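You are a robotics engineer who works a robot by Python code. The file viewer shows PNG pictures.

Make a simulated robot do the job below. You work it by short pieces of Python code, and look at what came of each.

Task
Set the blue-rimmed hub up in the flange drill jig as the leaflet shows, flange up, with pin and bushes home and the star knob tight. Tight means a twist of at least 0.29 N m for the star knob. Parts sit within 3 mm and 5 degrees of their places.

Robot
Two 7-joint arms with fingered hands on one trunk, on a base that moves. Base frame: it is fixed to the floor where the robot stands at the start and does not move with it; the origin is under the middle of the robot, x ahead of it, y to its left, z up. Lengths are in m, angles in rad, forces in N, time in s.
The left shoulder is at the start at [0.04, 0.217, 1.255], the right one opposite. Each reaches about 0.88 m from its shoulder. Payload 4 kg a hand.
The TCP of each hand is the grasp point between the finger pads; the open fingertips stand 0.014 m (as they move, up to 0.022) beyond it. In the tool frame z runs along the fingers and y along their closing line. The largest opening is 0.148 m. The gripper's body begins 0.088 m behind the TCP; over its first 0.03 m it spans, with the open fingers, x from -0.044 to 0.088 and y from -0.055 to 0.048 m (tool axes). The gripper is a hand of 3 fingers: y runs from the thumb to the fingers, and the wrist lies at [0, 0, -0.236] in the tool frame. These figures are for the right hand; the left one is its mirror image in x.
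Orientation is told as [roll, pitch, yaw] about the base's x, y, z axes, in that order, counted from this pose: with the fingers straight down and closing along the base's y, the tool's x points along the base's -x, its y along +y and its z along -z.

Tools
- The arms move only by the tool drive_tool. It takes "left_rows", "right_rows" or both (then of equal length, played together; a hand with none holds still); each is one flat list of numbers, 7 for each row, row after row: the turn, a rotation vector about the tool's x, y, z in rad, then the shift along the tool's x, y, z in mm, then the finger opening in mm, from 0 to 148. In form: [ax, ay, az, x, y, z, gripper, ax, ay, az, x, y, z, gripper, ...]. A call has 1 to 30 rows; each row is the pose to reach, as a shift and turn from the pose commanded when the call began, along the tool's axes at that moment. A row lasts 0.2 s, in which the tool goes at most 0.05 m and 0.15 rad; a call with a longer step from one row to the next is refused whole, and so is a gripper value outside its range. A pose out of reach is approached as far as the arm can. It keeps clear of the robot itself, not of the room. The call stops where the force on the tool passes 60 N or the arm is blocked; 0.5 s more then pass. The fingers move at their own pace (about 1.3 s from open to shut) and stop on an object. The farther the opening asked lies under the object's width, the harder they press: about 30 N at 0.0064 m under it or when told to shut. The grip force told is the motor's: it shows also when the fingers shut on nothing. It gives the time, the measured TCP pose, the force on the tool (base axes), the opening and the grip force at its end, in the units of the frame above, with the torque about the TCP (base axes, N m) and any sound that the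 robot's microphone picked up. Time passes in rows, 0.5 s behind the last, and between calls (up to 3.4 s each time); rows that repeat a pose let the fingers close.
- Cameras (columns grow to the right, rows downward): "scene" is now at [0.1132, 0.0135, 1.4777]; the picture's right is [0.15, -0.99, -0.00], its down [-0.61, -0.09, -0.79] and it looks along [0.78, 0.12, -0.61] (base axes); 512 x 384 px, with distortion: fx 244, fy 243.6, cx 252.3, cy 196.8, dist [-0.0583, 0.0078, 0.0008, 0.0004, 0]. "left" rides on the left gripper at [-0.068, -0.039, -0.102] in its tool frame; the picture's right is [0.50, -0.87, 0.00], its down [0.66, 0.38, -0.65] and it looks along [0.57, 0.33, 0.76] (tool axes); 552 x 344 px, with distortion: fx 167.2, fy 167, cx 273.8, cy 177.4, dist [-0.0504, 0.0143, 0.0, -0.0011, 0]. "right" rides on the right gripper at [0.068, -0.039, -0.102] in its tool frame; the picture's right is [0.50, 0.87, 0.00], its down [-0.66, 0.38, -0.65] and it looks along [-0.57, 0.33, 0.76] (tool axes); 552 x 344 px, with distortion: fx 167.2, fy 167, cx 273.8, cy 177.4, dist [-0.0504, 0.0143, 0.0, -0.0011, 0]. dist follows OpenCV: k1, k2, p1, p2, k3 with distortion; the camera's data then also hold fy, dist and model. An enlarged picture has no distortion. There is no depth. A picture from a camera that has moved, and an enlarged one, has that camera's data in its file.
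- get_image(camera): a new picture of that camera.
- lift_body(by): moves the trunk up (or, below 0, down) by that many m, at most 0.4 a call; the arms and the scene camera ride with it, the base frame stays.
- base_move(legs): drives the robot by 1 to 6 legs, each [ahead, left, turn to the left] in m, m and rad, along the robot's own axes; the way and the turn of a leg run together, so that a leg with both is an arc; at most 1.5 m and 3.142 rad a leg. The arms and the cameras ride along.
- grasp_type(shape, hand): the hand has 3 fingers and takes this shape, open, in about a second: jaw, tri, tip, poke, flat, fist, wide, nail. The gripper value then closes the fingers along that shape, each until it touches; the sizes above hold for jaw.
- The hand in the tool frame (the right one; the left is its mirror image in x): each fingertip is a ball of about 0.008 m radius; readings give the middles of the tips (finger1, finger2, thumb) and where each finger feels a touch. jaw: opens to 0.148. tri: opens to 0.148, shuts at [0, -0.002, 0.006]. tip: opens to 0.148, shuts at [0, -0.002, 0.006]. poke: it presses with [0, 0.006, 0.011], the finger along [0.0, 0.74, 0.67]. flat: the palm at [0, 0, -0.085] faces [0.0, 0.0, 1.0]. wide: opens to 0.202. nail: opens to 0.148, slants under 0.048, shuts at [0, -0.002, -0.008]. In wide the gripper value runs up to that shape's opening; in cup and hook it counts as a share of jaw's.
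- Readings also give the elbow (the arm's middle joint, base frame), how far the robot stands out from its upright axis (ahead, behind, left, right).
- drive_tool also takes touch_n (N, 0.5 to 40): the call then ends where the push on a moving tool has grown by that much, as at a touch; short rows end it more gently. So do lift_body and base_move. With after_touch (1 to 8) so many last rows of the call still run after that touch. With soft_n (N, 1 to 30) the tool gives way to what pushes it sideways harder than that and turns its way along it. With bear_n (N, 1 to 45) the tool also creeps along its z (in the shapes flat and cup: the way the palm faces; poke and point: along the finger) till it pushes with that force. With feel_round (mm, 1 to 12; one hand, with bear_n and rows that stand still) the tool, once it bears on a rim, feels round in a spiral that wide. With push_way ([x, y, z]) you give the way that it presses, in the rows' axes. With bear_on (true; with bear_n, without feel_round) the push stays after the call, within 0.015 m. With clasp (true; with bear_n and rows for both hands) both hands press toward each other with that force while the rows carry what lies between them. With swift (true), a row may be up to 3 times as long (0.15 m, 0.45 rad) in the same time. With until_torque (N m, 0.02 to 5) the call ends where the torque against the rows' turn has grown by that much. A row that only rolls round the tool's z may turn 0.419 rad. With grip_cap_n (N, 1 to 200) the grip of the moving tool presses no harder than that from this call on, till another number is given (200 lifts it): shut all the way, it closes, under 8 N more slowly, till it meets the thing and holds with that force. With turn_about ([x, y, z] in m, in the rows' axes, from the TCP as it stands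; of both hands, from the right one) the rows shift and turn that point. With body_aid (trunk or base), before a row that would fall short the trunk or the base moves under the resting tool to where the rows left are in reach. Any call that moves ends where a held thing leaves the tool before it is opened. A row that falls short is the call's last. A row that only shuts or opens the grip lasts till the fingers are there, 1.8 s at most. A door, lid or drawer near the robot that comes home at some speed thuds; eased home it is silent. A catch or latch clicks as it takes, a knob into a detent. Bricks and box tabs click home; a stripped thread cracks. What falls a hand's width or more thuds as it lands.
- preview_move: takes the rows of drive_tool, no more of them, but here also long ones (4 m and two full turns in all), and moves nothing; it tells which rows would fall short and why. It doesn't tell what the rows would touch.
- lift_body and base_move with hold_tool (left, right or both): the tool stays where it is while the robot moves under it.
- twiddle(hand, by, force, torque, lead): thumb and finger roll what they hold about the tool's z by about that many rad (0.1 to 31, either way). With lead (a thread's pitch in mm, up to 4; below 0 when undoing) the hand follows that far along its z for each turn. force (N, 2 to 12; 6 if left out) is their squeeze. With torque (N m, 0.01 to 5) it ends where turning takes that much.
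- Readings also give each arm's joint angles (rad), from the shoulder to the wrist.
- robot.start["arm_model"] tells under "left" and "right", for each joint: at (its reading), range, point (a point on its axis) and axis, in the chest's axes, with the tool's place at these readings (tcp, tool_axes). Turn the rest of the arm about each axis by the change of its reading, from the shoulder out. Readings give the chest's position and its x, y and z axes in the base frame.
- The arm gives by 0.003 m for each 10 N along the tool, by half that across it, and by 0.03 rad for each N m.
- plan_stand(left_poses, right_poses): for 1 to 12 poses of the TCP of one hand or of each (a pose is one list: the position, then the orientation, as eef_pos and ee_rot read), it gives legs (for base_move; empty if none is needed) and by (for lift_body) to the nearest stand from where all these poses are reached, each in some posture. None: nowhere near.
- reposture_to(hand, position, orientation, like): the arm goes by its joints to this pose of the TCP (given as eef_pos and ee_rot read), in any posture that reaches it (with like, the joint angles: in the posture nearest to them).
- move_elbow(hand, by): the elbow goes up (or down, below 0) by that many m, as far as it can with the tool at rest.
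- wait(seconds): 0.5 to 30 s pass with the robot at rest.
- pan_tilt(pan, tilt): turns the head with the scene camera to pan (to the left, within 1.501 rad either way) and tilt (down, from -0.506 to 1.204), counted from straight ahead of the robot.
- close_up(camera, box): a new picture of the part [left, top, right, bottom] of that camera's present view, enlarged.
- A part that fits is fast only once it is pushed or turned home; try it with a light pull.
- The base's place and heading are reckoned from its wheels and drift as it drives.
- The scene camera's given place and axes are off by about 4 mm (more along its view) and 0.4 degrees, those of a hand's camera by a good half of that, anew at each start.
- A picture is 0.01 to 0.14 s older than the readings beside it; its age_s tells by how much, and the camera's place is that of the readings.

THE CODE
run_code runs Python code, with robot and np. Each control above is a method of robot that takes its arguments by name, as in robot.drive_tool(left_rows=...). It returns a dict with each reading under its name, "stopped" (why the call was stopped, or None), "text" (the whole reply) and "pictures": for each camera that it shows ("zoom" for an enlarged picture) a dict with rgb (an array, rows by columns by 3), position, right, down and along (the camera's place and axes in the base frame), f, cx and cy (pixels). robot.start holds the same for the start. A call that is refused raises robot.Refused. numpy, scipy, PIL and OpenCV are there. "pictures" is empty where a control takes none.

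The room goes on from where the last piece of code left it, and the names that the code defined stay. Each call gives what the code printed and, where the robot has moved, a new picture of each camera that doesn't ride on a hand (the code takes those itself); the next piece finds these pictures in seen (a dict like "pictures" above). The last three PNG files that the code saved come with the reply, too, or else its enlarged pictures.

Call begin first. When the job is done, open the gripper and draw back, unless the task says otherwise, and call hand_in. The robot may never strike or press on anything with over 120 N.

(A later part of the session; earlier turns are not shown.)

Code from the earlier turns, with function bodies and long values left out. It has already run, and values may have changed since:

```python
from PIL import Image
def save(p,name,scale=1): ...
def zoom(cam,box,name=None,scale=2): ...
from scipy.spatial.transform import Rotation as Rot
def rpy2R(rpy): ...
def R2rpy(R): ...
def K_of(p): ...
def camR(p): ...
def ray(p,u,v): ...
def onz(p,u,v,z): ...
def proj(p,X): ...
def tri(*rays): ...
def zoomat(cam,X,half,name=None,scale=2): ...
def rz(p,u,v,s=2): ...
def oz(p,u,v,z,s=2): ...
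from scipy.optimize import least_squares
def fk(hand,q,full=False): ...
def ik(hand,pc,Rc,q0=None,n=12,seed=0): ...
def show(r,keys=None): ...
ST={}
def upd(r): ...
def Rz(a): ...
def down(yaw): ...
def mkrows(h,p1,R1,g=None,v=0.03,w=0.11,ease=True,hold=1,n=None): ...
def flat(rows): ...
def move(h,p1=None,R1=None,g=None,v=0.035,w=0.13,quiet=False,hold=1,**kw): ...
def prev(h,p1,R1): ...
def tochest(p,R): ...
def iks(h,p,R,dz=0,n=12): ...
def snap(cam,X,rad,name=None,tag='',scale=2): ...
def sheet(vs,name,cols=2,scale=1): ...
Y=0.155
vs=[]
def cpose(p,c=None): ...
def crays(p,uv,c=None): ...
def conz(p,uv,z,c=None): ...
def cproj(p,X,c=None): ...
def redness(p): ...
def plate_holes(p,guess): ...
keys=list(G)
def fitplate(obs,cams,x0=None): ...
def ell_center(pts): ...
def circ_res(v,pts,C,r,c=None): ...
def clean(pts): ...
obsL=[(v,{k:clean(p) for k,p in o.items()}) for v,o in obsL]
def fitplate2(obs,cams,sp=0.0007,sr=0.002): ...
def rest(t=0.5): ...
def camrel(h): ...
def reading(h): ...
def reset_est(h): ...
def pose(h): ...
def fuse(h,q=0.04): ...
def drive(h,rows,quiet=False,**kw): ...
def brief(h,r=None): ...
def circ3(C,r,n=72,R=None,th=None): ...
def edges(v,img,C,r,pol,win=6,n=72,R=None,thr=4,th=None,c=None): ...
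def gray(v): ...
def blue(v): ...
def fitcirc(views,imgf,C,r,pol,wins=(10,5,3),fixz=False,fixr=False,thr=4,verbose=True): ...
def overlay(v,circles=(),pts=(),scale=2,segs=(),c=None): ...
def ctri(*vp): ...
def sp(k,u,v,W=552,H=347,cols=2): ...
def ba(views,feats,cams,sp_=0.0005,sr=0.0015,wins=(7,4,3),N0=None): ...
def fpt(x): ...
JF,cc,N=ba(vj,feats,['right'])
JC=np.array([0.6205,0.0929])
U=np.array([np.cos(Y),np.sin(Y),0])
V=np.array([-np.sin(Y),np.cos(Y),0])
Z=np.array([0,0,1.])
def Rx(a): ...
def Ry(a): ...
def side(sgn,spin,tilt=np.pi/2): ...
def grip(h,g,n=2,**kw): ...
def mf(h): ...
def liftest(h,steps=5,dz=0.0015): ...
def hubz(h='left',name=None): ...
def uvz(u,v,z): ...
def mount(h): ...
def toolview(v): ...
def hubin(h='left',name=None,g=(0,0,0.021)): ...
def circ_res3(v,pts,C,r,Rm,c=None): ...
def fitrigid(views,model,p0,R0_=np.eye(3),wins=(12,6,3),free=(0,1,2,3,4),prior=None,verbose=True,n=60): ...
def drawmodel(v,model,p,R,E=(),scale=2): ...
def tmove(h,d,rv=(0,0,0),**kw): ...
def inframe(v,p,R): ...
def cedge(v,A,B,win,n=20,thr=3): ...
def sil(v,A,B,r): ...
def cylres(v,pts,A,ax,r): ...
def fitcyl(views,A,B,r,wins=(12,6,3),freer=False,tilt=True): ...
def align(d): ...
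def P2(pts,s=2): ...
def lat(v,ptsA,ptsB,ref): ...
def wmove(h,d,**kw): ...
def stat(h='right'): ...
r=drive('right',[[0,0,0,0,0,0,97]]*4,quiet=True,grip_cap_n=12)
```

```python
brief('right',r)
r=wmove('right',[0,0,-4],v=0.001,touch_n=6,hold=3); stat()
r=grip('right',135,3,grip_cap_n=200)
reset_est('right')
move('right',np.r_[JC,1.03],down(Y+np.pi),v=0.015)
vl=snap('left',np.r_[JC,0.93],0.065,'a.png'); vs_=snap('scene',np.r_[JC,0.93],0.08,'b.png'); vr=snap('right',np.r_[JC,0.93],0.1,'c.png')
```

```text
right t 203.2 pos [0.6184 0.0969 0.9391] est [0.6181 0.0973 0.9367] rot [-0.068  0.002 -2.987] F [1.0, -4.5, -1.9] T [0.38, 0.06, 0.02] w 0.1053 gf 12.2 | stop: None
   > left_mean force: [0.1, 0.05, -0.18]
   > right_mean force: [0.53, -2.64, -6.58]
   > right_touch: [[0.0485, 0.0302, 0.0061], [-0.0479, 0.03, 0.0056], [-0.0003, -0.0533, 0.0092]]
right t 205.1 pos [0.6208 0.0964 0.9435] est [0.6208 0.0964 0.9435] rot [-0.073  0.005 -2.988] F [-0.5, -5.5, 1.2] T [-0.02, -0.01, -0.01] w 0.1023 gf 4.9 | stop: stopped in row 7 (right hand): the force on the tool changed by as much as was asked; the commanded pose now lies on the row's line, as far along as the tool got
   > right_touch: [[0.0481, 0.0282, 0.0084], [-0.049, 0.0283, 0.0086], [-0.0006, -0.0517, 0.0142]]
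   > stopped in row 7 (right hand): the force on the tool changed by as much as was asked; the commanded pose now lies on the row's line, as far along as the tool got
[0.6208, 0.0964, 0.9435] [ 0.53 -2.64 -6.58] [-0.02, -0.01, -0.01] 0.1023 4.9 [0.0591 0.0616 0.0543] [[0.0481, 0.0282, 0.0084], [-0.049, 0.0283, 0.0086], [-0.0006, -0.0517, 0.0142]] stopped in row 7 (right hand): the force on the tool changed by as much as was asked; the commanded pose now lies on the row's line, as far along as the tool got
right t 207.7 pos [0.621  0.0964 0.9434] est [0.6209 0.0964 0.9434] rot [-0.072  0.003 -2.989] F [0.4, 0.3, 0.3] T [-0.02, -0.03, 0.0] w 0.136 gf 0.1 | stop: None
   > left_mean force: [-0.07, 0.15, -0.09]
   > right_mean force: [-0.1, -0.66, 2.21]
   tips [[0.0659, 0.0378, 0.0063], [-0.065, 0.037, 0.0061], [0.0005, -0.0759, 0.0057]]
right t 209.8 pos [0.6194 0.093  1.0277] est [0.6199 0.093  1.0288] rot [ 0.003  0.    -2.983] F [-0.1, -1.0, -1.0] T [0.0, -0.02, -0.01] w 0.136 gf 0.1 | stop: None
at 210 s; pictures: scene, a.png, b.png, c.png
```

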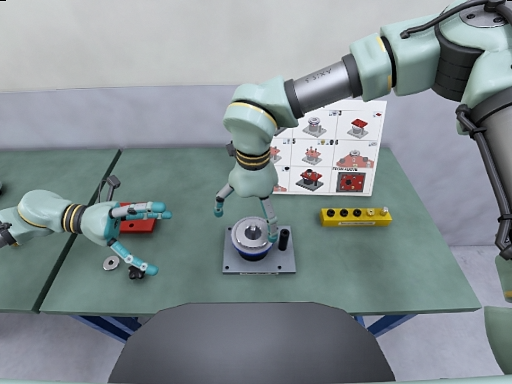

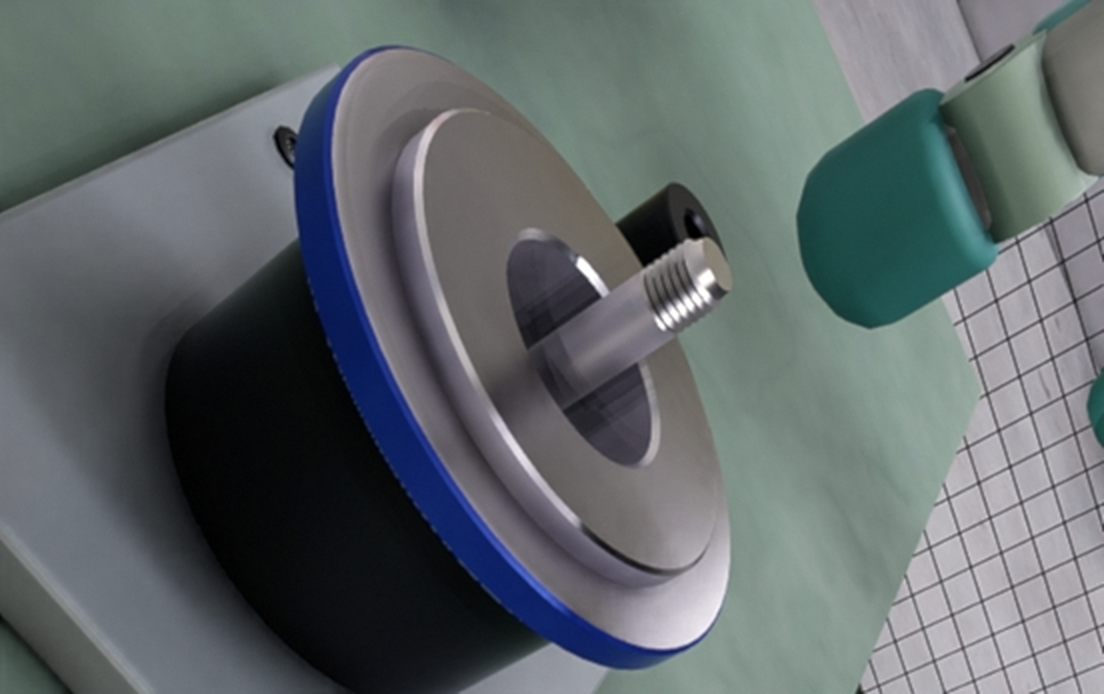

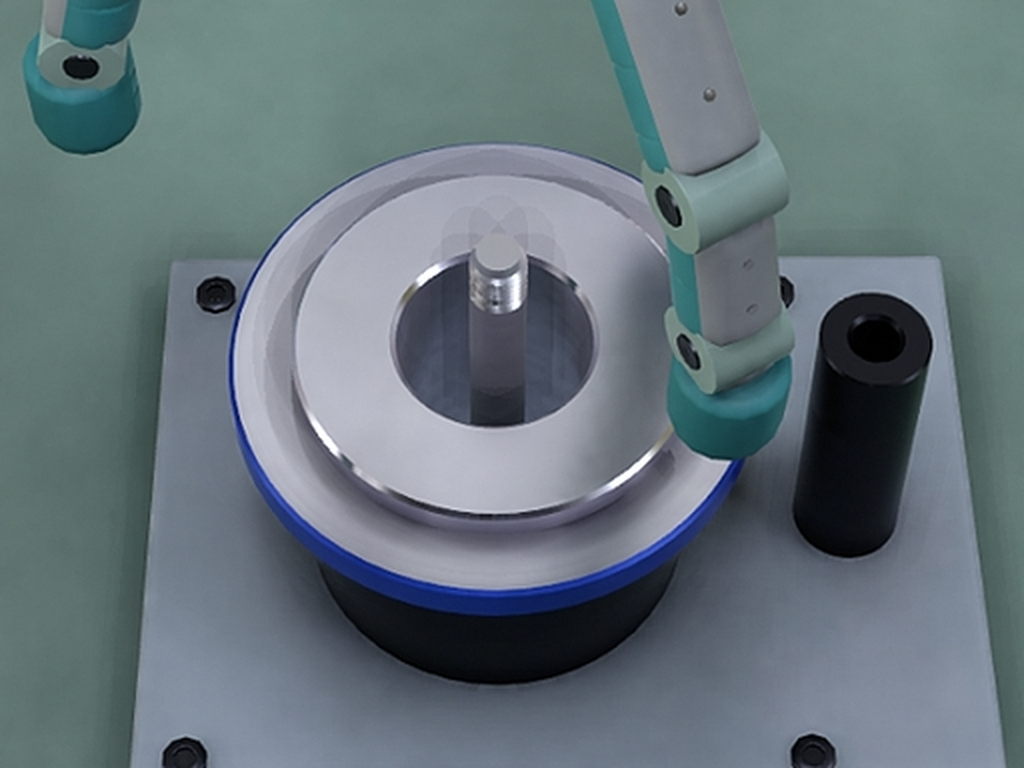

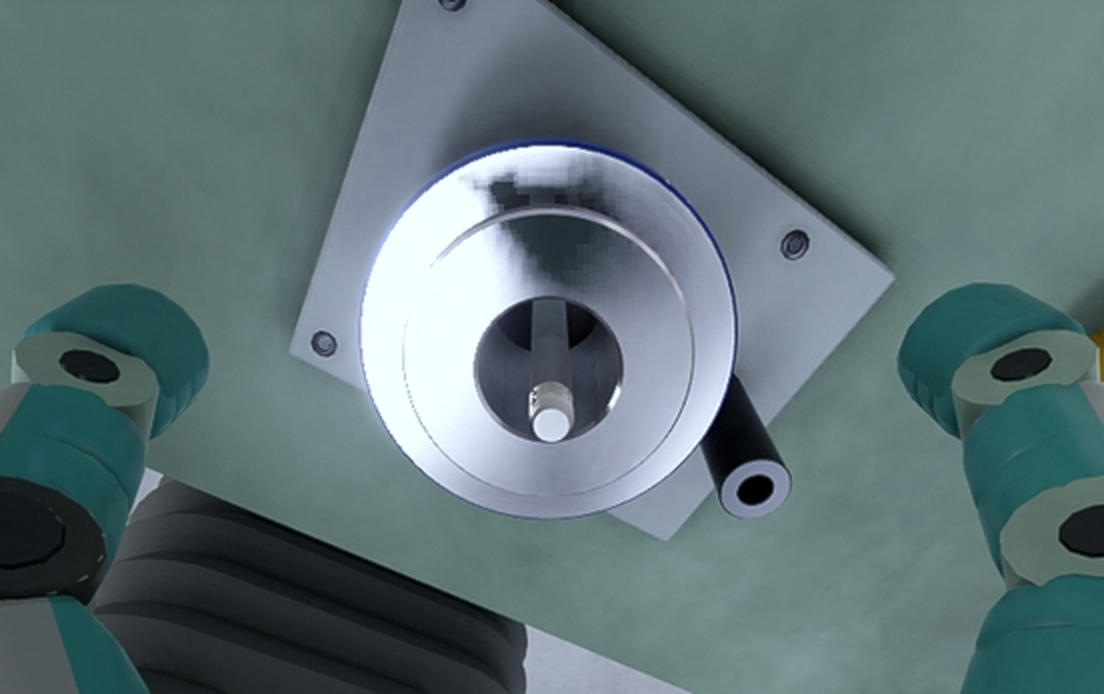

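```python
a,_=fitcirc([vr],gray,np.r_[JC,0.939],0.0208,1,fixr=True,wins=(8,4,3))
b,_=fitcirc([vr],gray,JF['posto'][:3],0.0117,0,fixr=True,wins=(6,3,3))
X,e=ctri((vl,P2([(583,347)])),(vs_,P2([(494,339)])),(vr,P2([(548,369)]))); print('bore',X,e)
X,e=ctri((vl,P2([(693,222)])),(vs_,P2([(877,338)])),(vr,P2([(755,488)]))); print('post',X,e)
X,e=ctri((vl,P2([(713,267)])),(vs_,P2([(497,252)])),(vr,P2([(551,425)]))); print('stud',X,e)
# plate outline in plate frame
xpl=fitplate2(obsL,['left']); Pp=dict(zip(keys,xpl[1:19].reshape(6,3)))
ey=Pp['pinh'][:2]-Pp['ctr'][:2]; ey/=np.linalg.norm(ey); print('plate yaw',np.arctan2(ey[0],-ey[1]))
ex=np.array([-ey[1],ey[0]])
N=xpl[25:].reshape(-1,6)
for i,cs in {0:[(94,172),(210,320),(439,202)],2:[(88,464),(175,629),(412,588),(419,379)],1:[(708,266),(857,306),(994,77)]}.items():
    for c in cs:
        Q=conz(vs[i],sp(i,*c),xpl[0],xpl[19:25]+N[i])[0,:2]-Pp['ctr'][:2]; print(i,Q@ex*1000,Q@ey*1000)
for k in keys: Q=Pp[k][:2]-Pp['ctr'][:2]; print(k,Q@ex*1000,Q@ey*1000,Pp[k][2]*1000)
snap('left',np.array([0.66,0.47,0.87]),0.1,'a.png'); snap('scene',np.array([0.66,0.47,0.87]),0.1,'b.png');
```

```text
circle [0.6218 0.096  0.9498 0.0208] n [72] med 0.1
circle [0.629  0.0084 0.9302 0.0117] n [72] med 0.11
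bore [0.6211 0.0966 0.9414] [0.0022680626675397973, 0.002227682069677382, 0.001783456175631482]
post [0.6341 0.0176 0.9413] [0.002145638484910028, 0.0019225817214271212, 0.0020564529539171855]
stud [0.6205 0.0957 0.973 ] [0.003320169755222627, 0.003174962133581298, 0.002439348857108102]
0 left rms px 0.11 [-0.4698  0.4928  0.6622 -0.7494 -1.1319  0.0219]
1 left rms px 0.15 [ 0.7009  0.0302 -0.7192 -0.2445  0.7786  0.5734]
2 left rms px 0.72 [-0.3486 -0.6376 -0.0852  0.4972 -0.457  -0.7923]
3 left rms px 0.13 [ 0.3943 -0.3599 -0.182   1.2436  1.1057  0.055 ]
4 left rms px 0.16 [-0.6751  0.338  -0.0161 -1.078  -0.6058 -0.1565]
5 left rms px 0.15 [ 0.3854 -0.1329  0.1067 -0.0595  0.9152  0.8225]
sd [2.691  0.4062 0.4284 0.0567] [0.5662 1.5326 1.7079 1.527  2.9283 3.2782]
plate yaw 0.15076231861952794
0 50.845304127679476 -50.94672859780993
0 -51.97023273555686 -50.989963276247515
0 -51.60093988209424 97.40016806274218
2 51.60384143377225 -50.5110070826122
2 -51.74867613254986 -50.92405521970034
2 -51.934938477461614 98.46991298957369
2 51.64668192218935 97.54701940283117
1 50.62089971365119 -51.210382359591
1 -52.219140813252885 -51.45624923944229
1 -51.67571325398333 97.6833258579147
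ctr 0.0 0.0 6.272431274458462
pinh -6.560835030137001e-16 79.74115546708393 4.903859600123186
BR 34.92594688029402 34.98631781185376 6.942616483676749
BL 35.01670775614016 -34.715662592354775 6.955951408617592
FR -34.776277248728476 34.86151747673044 6.8748586773059825
FL -34.66108148652941 -34.858166093823364 6.8917405922069435
at 210 s; pictures: a.png, b.png
```

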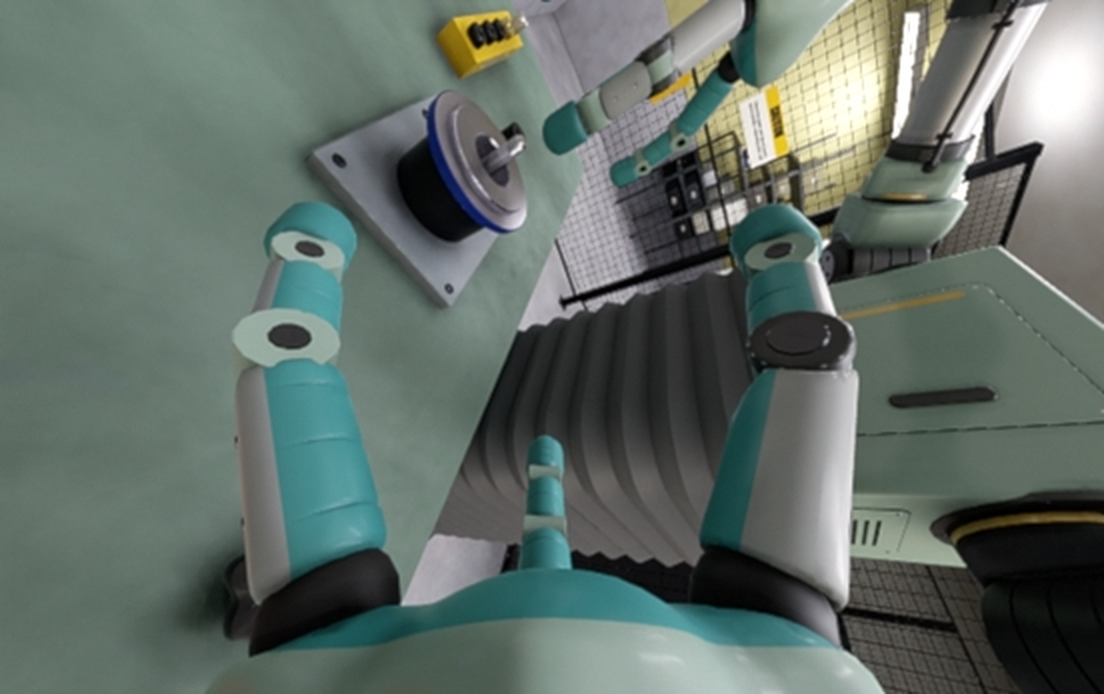

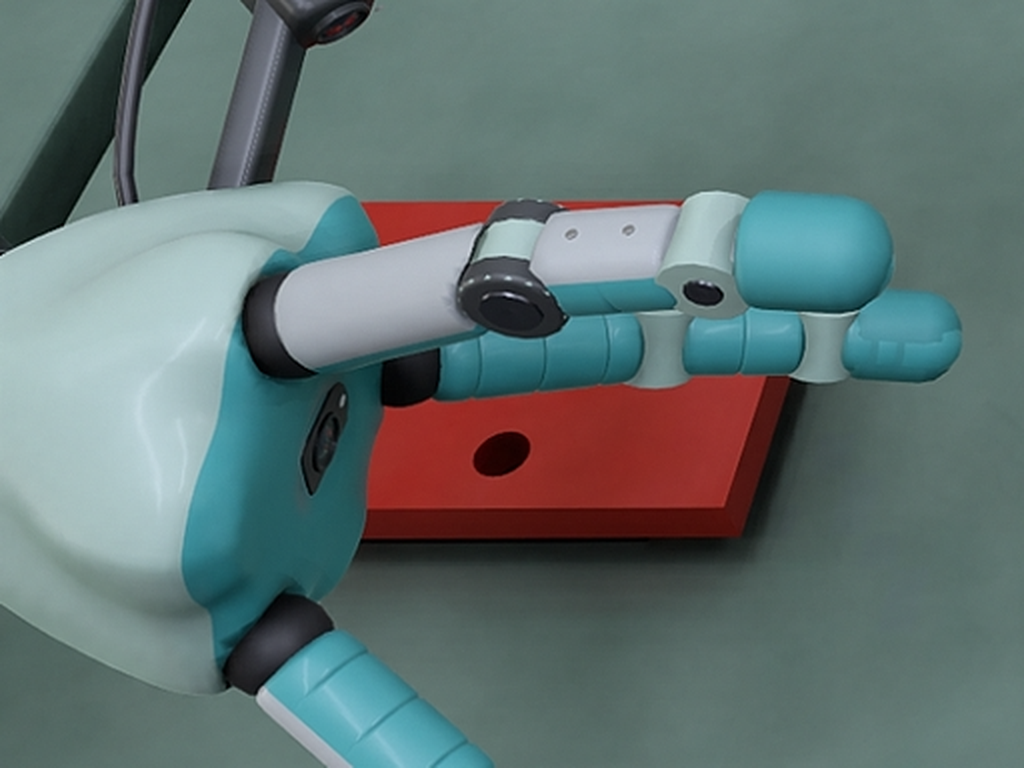

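```python
move('right',uvz(0.60,-0.22,1.08),down(Y+2.0),g=148,quiet=True)
move('left',uvz(0.66,0.30,1.08),down(Y+0.5),quiet=True)
PC=Pp['ctr'][:2]; PY=0.151
tgt=np.r_[PC+ey*0.0099,0.96]
move('left',tgt,down(PY+np.pi),hold=2); print(ST['left_joint angles'])
PH={'ctr':(0,0,0.0063),'pinh':(0,-0.080,0.0049),'BR':(0.035,-0.035,0.00695),'BL':(0.035,0.035,0.00695),'FR':(-0.035,-0.035,0.00695),'FL':(-0.035,0.035,0.00695)}
def red(v): return v['rgb'][...,0].astype(float)
def platefit(v,p0,R0_,holes=None,free=(0,1,2,3,4,5),wins=(4,3,2),prior=None,pre=True,verbose=True):
    """plate frame: x away from robot, y left, z up, origin centre hole top"""
    holes=holes or list(PH)
    if pre:
        g={k:p0+R0_@np.array([PH[k][0],PH[k][1],0]) for k in holes}
        o=plate_holes(v,g); o={k:ell_center(clean(p)) for k,p in o.items()}
        def f(x):
            R=Rot.from_rotvec(x[3:]).as_matrix()@R0_
            return np.r_[np.concatenate([cproj(v,p0+x[:3]+R@np.array([PH[k][0],PH[k][1],0]))[0]-c for k,c in o.items()]),x[:3]/0.01,x[3:]/0.03]
        s=least_squares(f,np.zeros(6),x_scale=0.001,loss='soft_l1'); p0=p0+s.x[:3]; R0_=Rot.from_rotvec(s.x[3:]).as_matrix()@R0_
        holes=list(o)
    model=[((PH[k][0],PH[k][1],0),PH[k][2],red,1,6) for k in holes]
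    p,R,E=fitrigid([v],model,p0,R0_,wins=wins,free=free,prior=prior,verbose=False,n=32)
    if verbose: print('plate',holes,p*1000,'rpy',Rot.from_matrix(R).as_euler('xyz'))
    return p,R,E,model
v=snap('left',np.r_[PC+ey*0.02,0.88],0.1)
pp,Rp,E,model=platefit(v,np.r_[PC,0.88],Rz(PY))
Image.fromarray(drawmodel(v,model,pp,Rp,E)).save('a.png')
pL,RL=pose('left'); pt,Rt,_,_=platefit(toolview(v),RL.T@(pp-pL),RL.T@Rp); print(pL+RL@pt)
```

```text
left t 223.3 pos [0.6619 0.4885 0.9588] est [0.6606 0.4863 0.9598] rot [ 0.003 -0.002 -2.989] F [0.3, -0.6, 0.1] T [0.0, 0.01, 0.01] w 0.1481 gf 0.1 | stop: None
   > left_mean force: [0.19, 0.22, -0.12]
   > right_mean force: [0.31, -0.08, -0.23]
[1.173, 0.892, -1.094, 1.454, -2.545, 2.089, 1.342]
plate ['ctr', 'pinh', 'BR', 'BL', 'FR', 'FL'] [660.3366 493.8863 878.9777] rpy [-0.0008  0.0006  0.1511]
plate ['ctr', 'pinh', 'BR', 'BL', 'FR', 'FL'] [-1.4653 -6.9017 80.5643] rpy [-3.1374 -0.0003  0.001 ]
[0.6581 0.4929 0.8792]
at 223 s; pictures: scene, a.png
```

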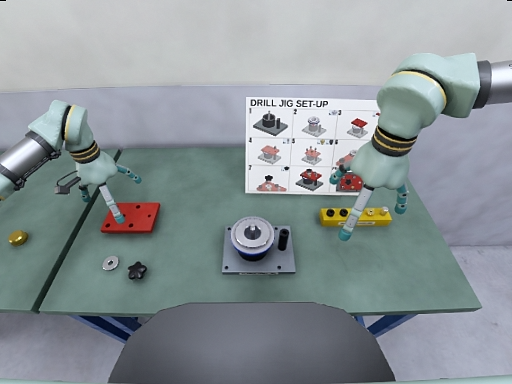

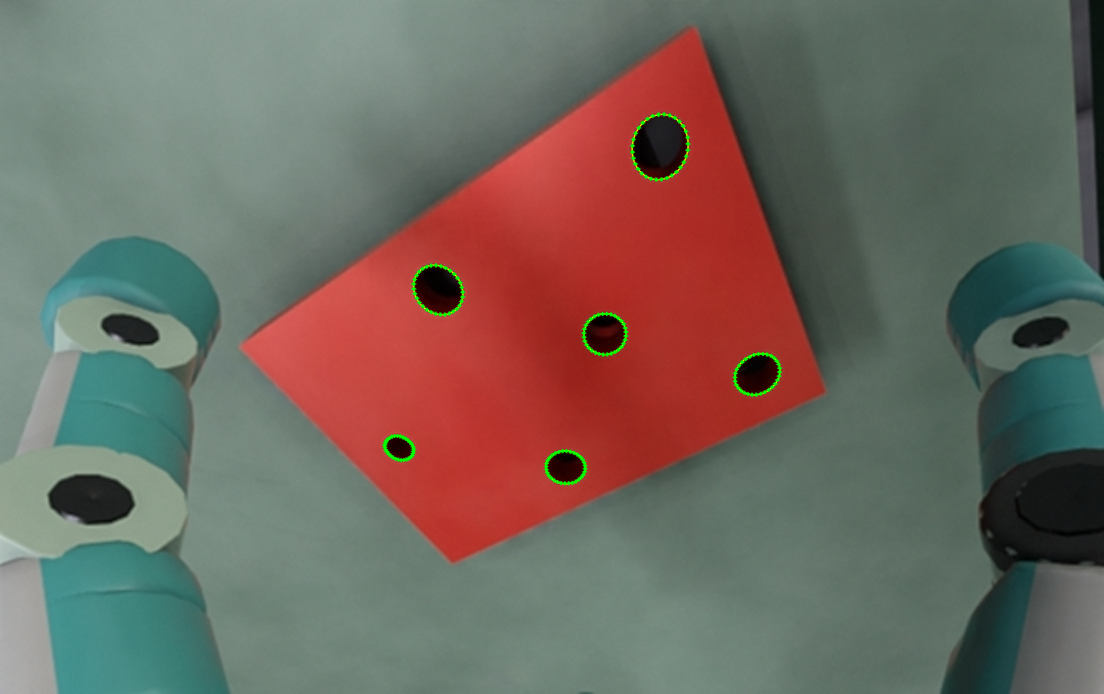

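```python
tmove('left',[-1.5,3,55],v=0.02,quiet=True)
def platein(h,p0,R0_,name=None,**kw):
    p,R=pose(h); v=toolview(snap(h,p+R@(p0+R0_@[0,-0.02,0]),0.085))
    pt,Rt,E,model=platefit(v,p0,R0_,**kw)
    if name: Image.fromarray(drawmodel(v,model,pt,Rt,E)).save(name)
    return pt,Rt
pt,Rt=platein('left',np.array([0,-0.0099,0.0256]),Rt)
r=tmove('left',[pt[0]*1000,pt[1]*1000+9.9,pt[2]*1000+2],v=0.008,touch_n=4)
grip('left',130,quiet=True)
grip('left',0,6,grip_cap_n=10)
grip('left',0,4,grip_cap_n=200)
pt,Rt=platein('left',np.array([0,-0.0099,-0.002]),Rt)
wmove('left',[0,0,10],v=0.002,hold=4)
pt,Rt=platein('left',pt,Rt,'a.png')
snap('scene',np.array([0.66,0.47,0.88]),0.1,'b.png');
```

```text
plate ['ctr', 'pinh', 'BR', 'BL', 'FR', 'FL'] [-0.1714 -9.5078 26.5835] rpy [-3.1362  0.0005  0.0006]
left t 226.1 pos [0.6603 0.4858 0.8766] est [0.6598 0.4836 0.8764] rot [ 0.003 -0.002 -2.989] F [0.0, 0.5, 0.1] T [-0.03, 0.0, 0.01] w 0.1481 gf 0.1 | stop: None
   tips [[-0.0645, 0.0364, 0.0059], [0.0649, 0.0368, 0.0055], [0.0001, -0.0731, 0.0064]]
left t 229.8 pos [0.6593 0.4858 0.8765] est [0.6598 0.4843 0.8765] rot [ 0.003 -0.002 -2.989] F [-0.8, 3.0, 1.6] T [-0.02, 0.0, 0.05] w 0.1171 gf 10.6 | stop: None
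   > left_mean force: [-0.64, 0.82, 0.6]
   > left_touch: [[-0.052, 0.031, 0.0066], [0.0525, 0.032, 0.0065], [0.0001, -0.0625, 0.0045]]
   > right_mean force: [0.06, -0.22, 0.05]
   tips [[-0.0567, 0.0315, 0.0062], [0.0578, 0.0321, 0.006], [-0.0003, -0.0672, 0.0071]]
left t 230.7 pos [0.6594 0.4856 0.8765] est [0.6597 0.4845 0.8765] rot [ 0.002  0.    -2.989] F [0.0, 2.1, 2.0] T [0.12, 0.02, -0.02] w 0.1108 gf 30.3 | stop: None
   > left_mean force: [-0.4, 2.4, 1.02]
   > left_touch: [[-0.0511, 0.0276, 0.0057], [0.0527, 0.0294, 0.0069], [-0.0001, -0.0551, 0.0065]]
   > right_mean force: [0.05, -0.11, 0.02]
   tips [[-0.0558, 0.0273, 0.0065], [0.0563, 0.0284, 0.0065], [0.0, -0.0596, 0.0073]]
plate ['ctr', 'pinh', 'BR', 'BL', 'FR', 'FL'] [ 0.9905 -2.2066 -2.5541] rpy [-3.1394 -0.0003 -0.0005]
left t 233.5 pos [0.6607 0.484  0.8864] est [0.6599 0.4844 0.8865] rot [ 0.001 -0.001 -2.99 ] F [-0.5, -0.4, -5.2] T [0.12, 0.01, -0.02] w 0.1112 gf 29.6 | stop: None
   > left_mean force: [0.14, 0.32, -5.83]
   > left_touch: [[-0.0506, 0.0295, 0.0062], [0.053, 0.031, 0.0074], [0.0002, -0.0522, 0.0082]]
   > right_mean force: [-0.22, 0.1, -0.06]
plate ['ctr', 'pinh', 'BR', 'BL', 'FR', 'FL'] [ 0.8854  0.0383 -1.9634] rpy [ 3.1401 -0.0009  0.0008]
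at 233 s; pictures: scene, a.png, b.png
```

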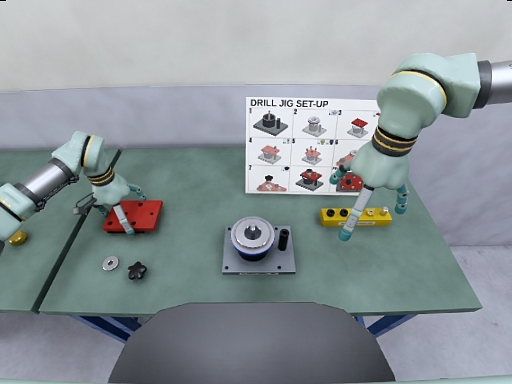

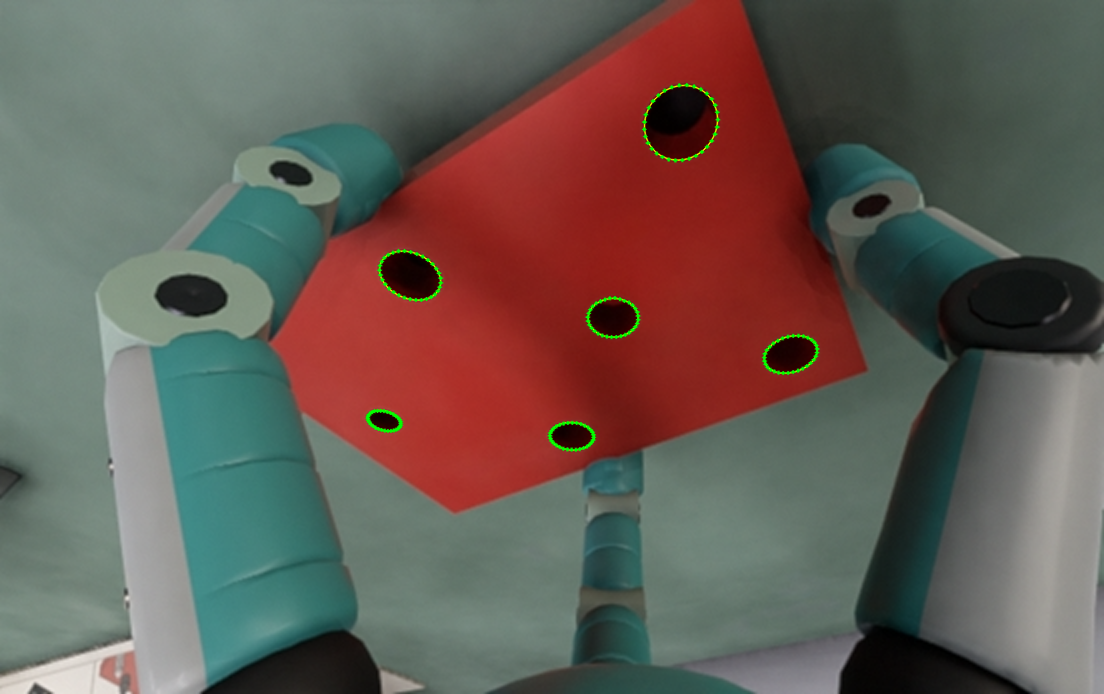

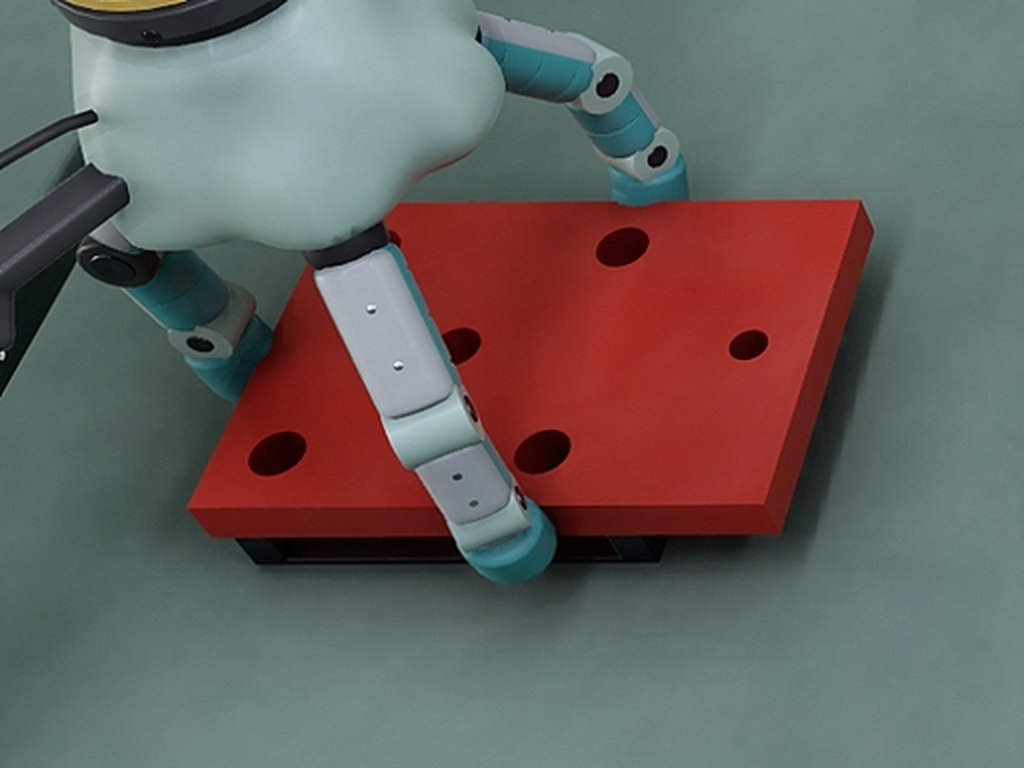

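```python
for i in range(3):
    r=rest(2); print(mf('left'),ST['left_fingertips'],ST['left_width']); pt,Rt=platein('left',pt,Rt)
```

```text
[-0.2  -0.16 -5.71] [[-0.0563, 0.0307, 0.006], [0.0569, 0.0321, 0.007], [-0.0004, -0.0575, 0.0082]] 0.1118
plate ['ctr', 'pinh', 'BR', 'BL', 'FR', 'FL'] [ 0.9362  0.5444 -1.8997] rpy [ 3.1386 -0.001   0.0016]
[-0.25 -0.01 -5.6 ] [[-0.0563, 0.0307, 0.006], [0.0569, 0.0321, 0.007], [-0.0004, -0.0575, 0.0082]] 0.1119
plate ['ctr', 'pinh', 'BR', 'BL', 'FR', 'FL'] [ 1.1057  0.7445 -1.8446] rpy [ 3.1381 -0.0013 -0.0014]
[-0.06 -0.05 -5.75] [[-0.0547, 0.0307, 0.0061], [0.0569, 0.0321, 0.007], [0.0, -0.0574, 0.0067]] 0.1119
plate ['ctr', 'pinh', 'BR', 'BL', 'FR', 'FL'] [ 1.085   0.8122 -2.0107] rpy [-3.1394 -0.0019 -0.0018]
at 239 s; pictures: scene, 352_zoom.png, 355_zoom.png, 358_zoom.png
```

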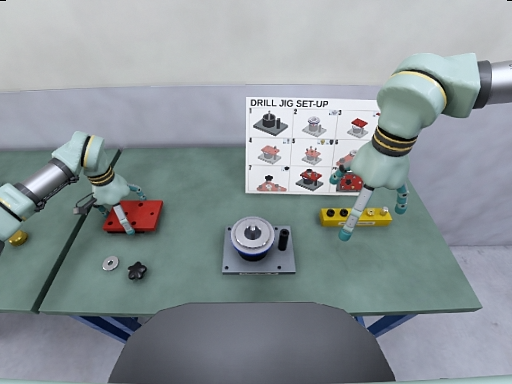

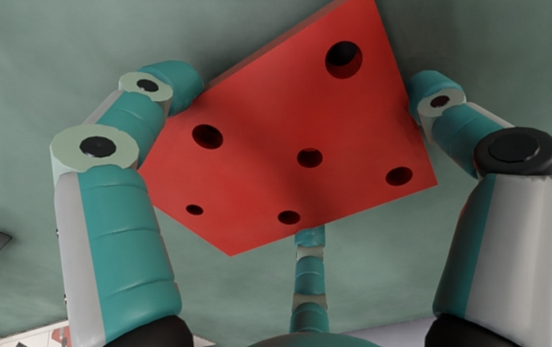

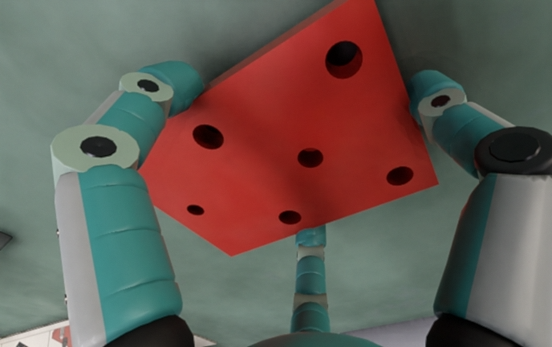

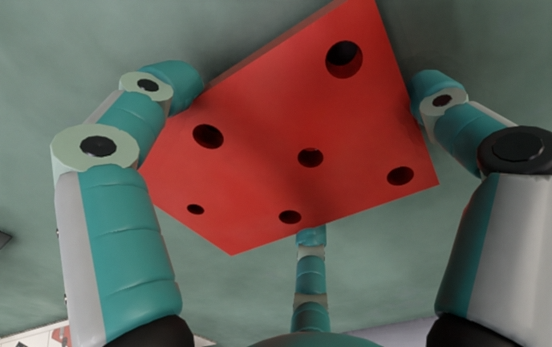

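```python
JY=0.156
def plate_goal(c,yaw):
    R=Rz(yaw)@Rt.T; return np.array(c)-R@pt,R
wmove('left',[0,0,125],v=0.015,quiet=True)
move('right',uvz(0.60,-0.25,1.05),side(1,0.5,1.1),quiet=True); print(ST['right_joint angles'],ST['right_elbow'])
move('left',*plate_goal(np.r_[JC+[-0.0005,0.002],1.01],JY),v=0.02,hold=2); print(ST['left_joint angles'])
pt,Rt=platein('left',pt,Rt)
vl=snap('left',np.r_[JC,0.95],0.16,'a.png'); vs_=snap('scene',np.r_[JC,0.95],0.11,'b.png'); vr=snap('right',np.r_[JC,0.95],0.11,'c.png')
```

```text
[1.676, 1.307, -2.026, 1.82, -0.717, 1.127, 0.649] [0.4321, -0.4987, 1.256]
left t 253.5 pos [0.6203 0.0948 1.0078] est [0.6191 0.0954 1.008 ] rot [ 0.004  0.005 -2.99 ] F [-0.1, 0.6, -6.2] T [0.1, 0.04, 0.02] w 0.1118 gf 30.5 | stop: None
   > left_mean force: [-0.07, 0.01, -5.69]
   > left_touch: [[-0.0511, 0.031, 0.0057], [0.0525, 0.0321, 0.0071], [0.0005, -0.0505, 0.0074]]
   > right_mean force: [0.05, -0.02, -0.06]
[1.384, 0.237, -1.374, 1.827, -2.494, 2.194, 2.351]
plate ['ctr', 'pinh', 'BR', 'BL', 'FR', 'FL'] [ 1.2155  1.3475 -1.8173] rpy [-3.1361 -0.0017  0.0001]
at 254 s; pictures: scene, a.png, b.png, c.png
```

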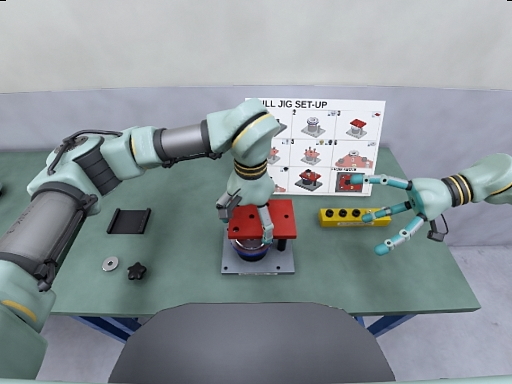

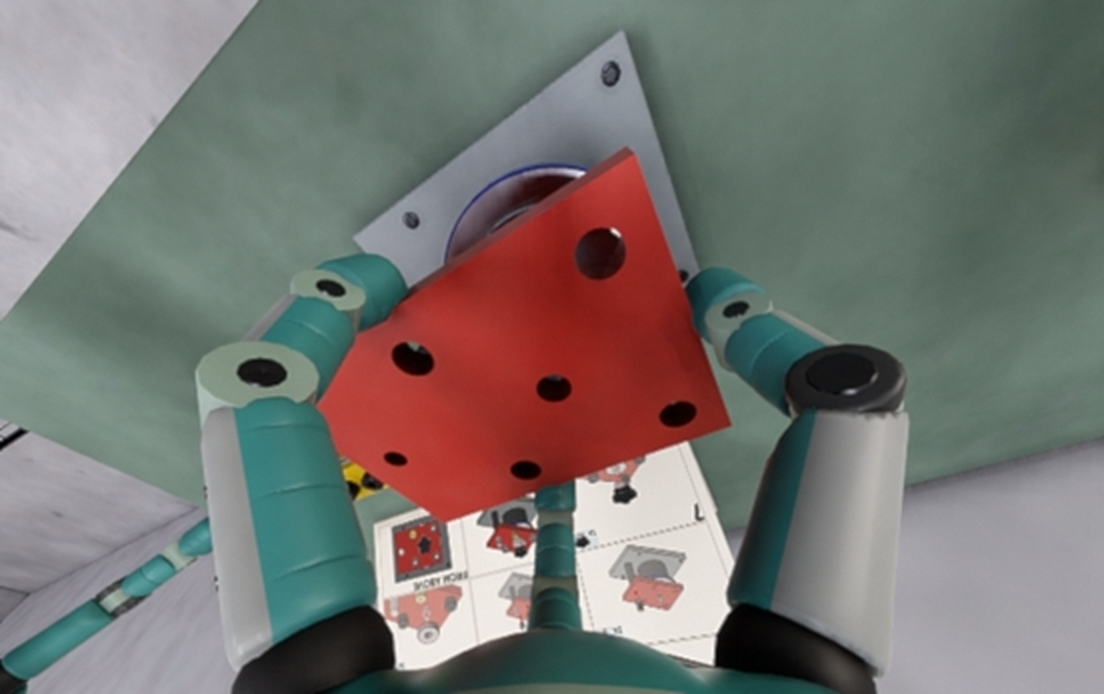

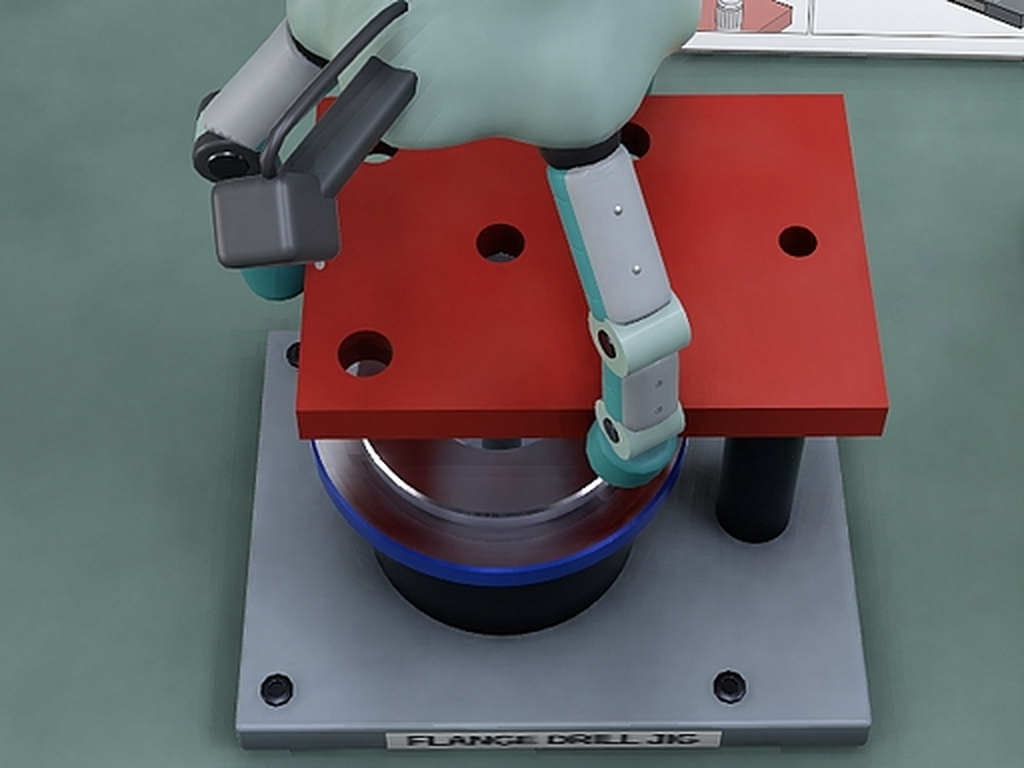

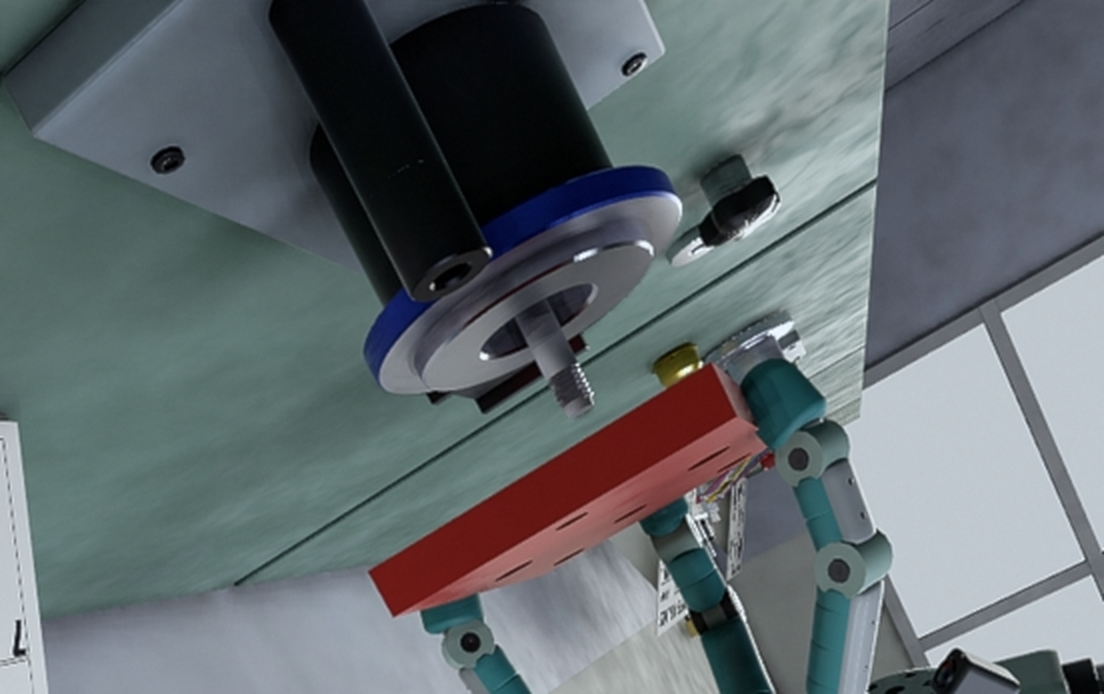

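```python
def off(v,uv,ref):
    o,d=crays(v,P2([uv])); d=d[0]; n=np.array([-d[1],d[0]]); n/=np.linalg.norm(n)
    if abs(n@U[:2])>abs(n@V[:2]): n*=np.sign(n@U[:2])
    else: n*=np.sign(n@V[:2])
    return round(float((o[:2]-np.array(ref[:2]))@n*1000),2), np.round([n@U[:2],n@V[:2]],2)
POST=JC+0.08*np.array([np.sin(JY),-np.cos(JY)])
print('stud',off(vr,(580,409),JC),'ctr',off(vr,(629,514),JC),'post',off(vr,(452,275),POST),'pinh',off(vr,(570,521),POST))
wmove('left',[0,0,-15],v=0.005,hold=2,touch_n=3)
wmove('right',[0,30,25],quiet=True)
vs_=snap('scene',np.r_[JC,0.95],0.11,'b.png'); vr=snap('right',np.r_[JC-0.03*V[:2],0.965],0.06,'c.png')
```

```text
stud (0.1, array([ 0.98, -0.18])) ctr (1.04, array([ 0.98, -0.18])) post (-0.3, array([ 0.97, -0.23])) pinh (1.23, array([ 0.97, -0.23]))
left t 255.5 pos [0.6201 0.0943 0.9916] est [0.6193 0.0952 0.9927] rot [ 0.004  0.005 -2.99 ] F [-0.1, 0.7, -5.5] T [0.14, 0.03, 0.02] w 0.1119 gf 29.6 | stop: None
   > left_mean force: [-0.04, 0.0, -5.46]
   > left_touch: [[-0.0508, 0.0314, 0.0065], [0.0526, 0.0313, 0.0068], [0.0002, -0.0503, 0.0075]]
   > right_mean force: [-0.06, 0.32, -0.03]
at 258 s; pictures: scene, b.png, c.png
```

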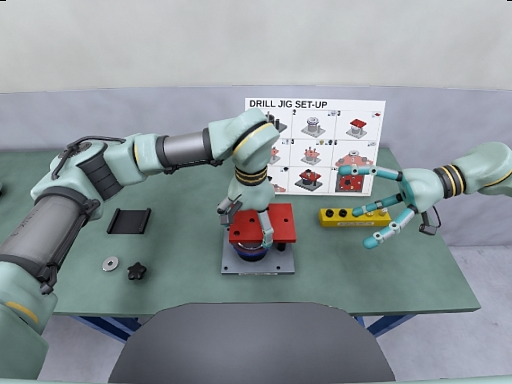

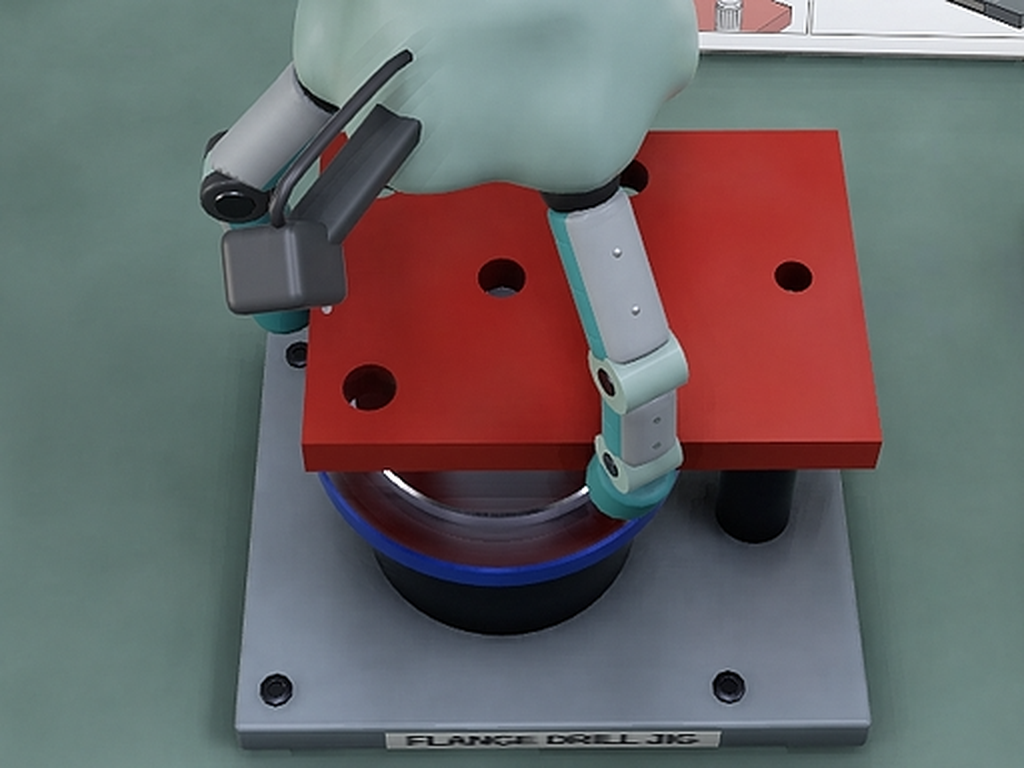

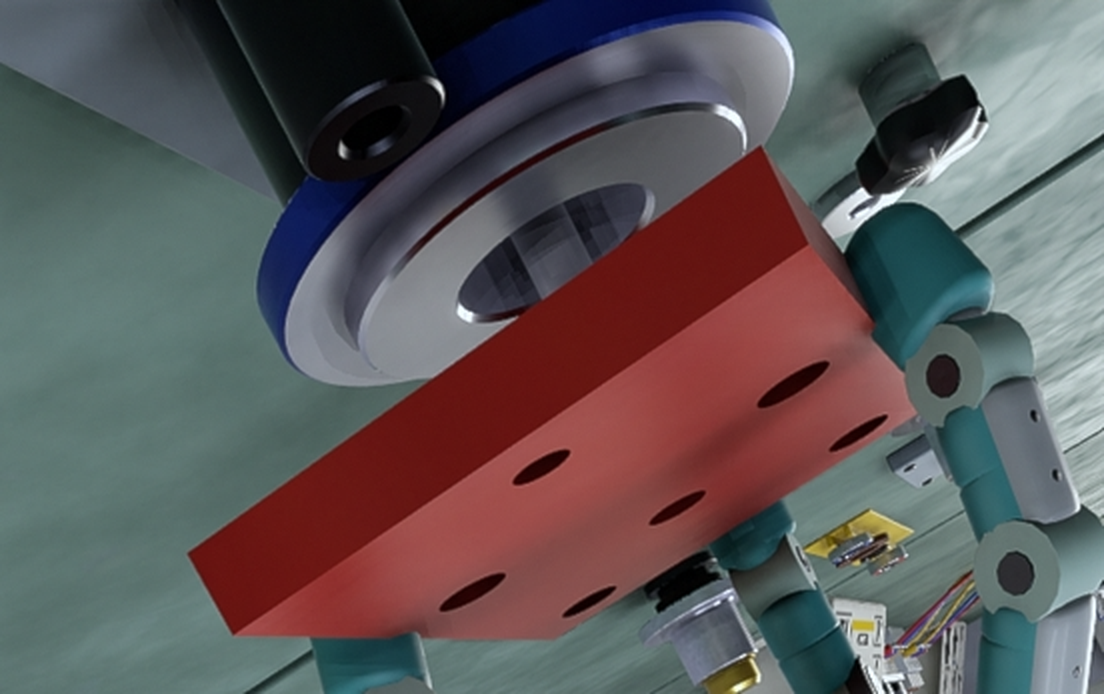

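```python
o1=[off(vr,(549,249),JC),off(vr,(677,507),JC),off(vr,(375,130),POST),off(vr,(541,467),POST)]; print(o1)
wmove('left',[-1.1,0,0],quiet=True)
r=wmove('left',[0,0,-25],v=0.002,hold=2,touch_n=3)
vs_=snap('scene',np.r_[JC,0.95],0.11,'b.png'); vr=snap('right',np.r_[JC-0.03*V[:2],0.965],0.06,'c.png')
```

```text
[(-1.04, array([ 0.98, -0.2 ])), (-0.75, array([ 0.98, -0.2 ])), (-1.61, array([ 0.97, -0.25])), (-0.65, array([ 0.97, -0.25]))]
left t 262.9 pos [0.617  0.0947 0.9662] est [0.618  0.0949 0.9672] rot [ 0.001  0.007 -2.99 ] F [0.2, 0.6, -6.1] T [0.13, 0.05, 0.01] w 0.1117 gf 30.1 | stop: None
   > left_mean force: [0.87, 0.51, -5.51]
   > left_touch: [[-0.0511, 0.0316, 0.0064], [0.0518, 0.0327, 0.0068], [0.0002, -0.0513, 0.0073]]
   > right_mean force: [-0.12, 0.17, 0.0]
at 263 s; pictures: scene, b.png, c.png
```

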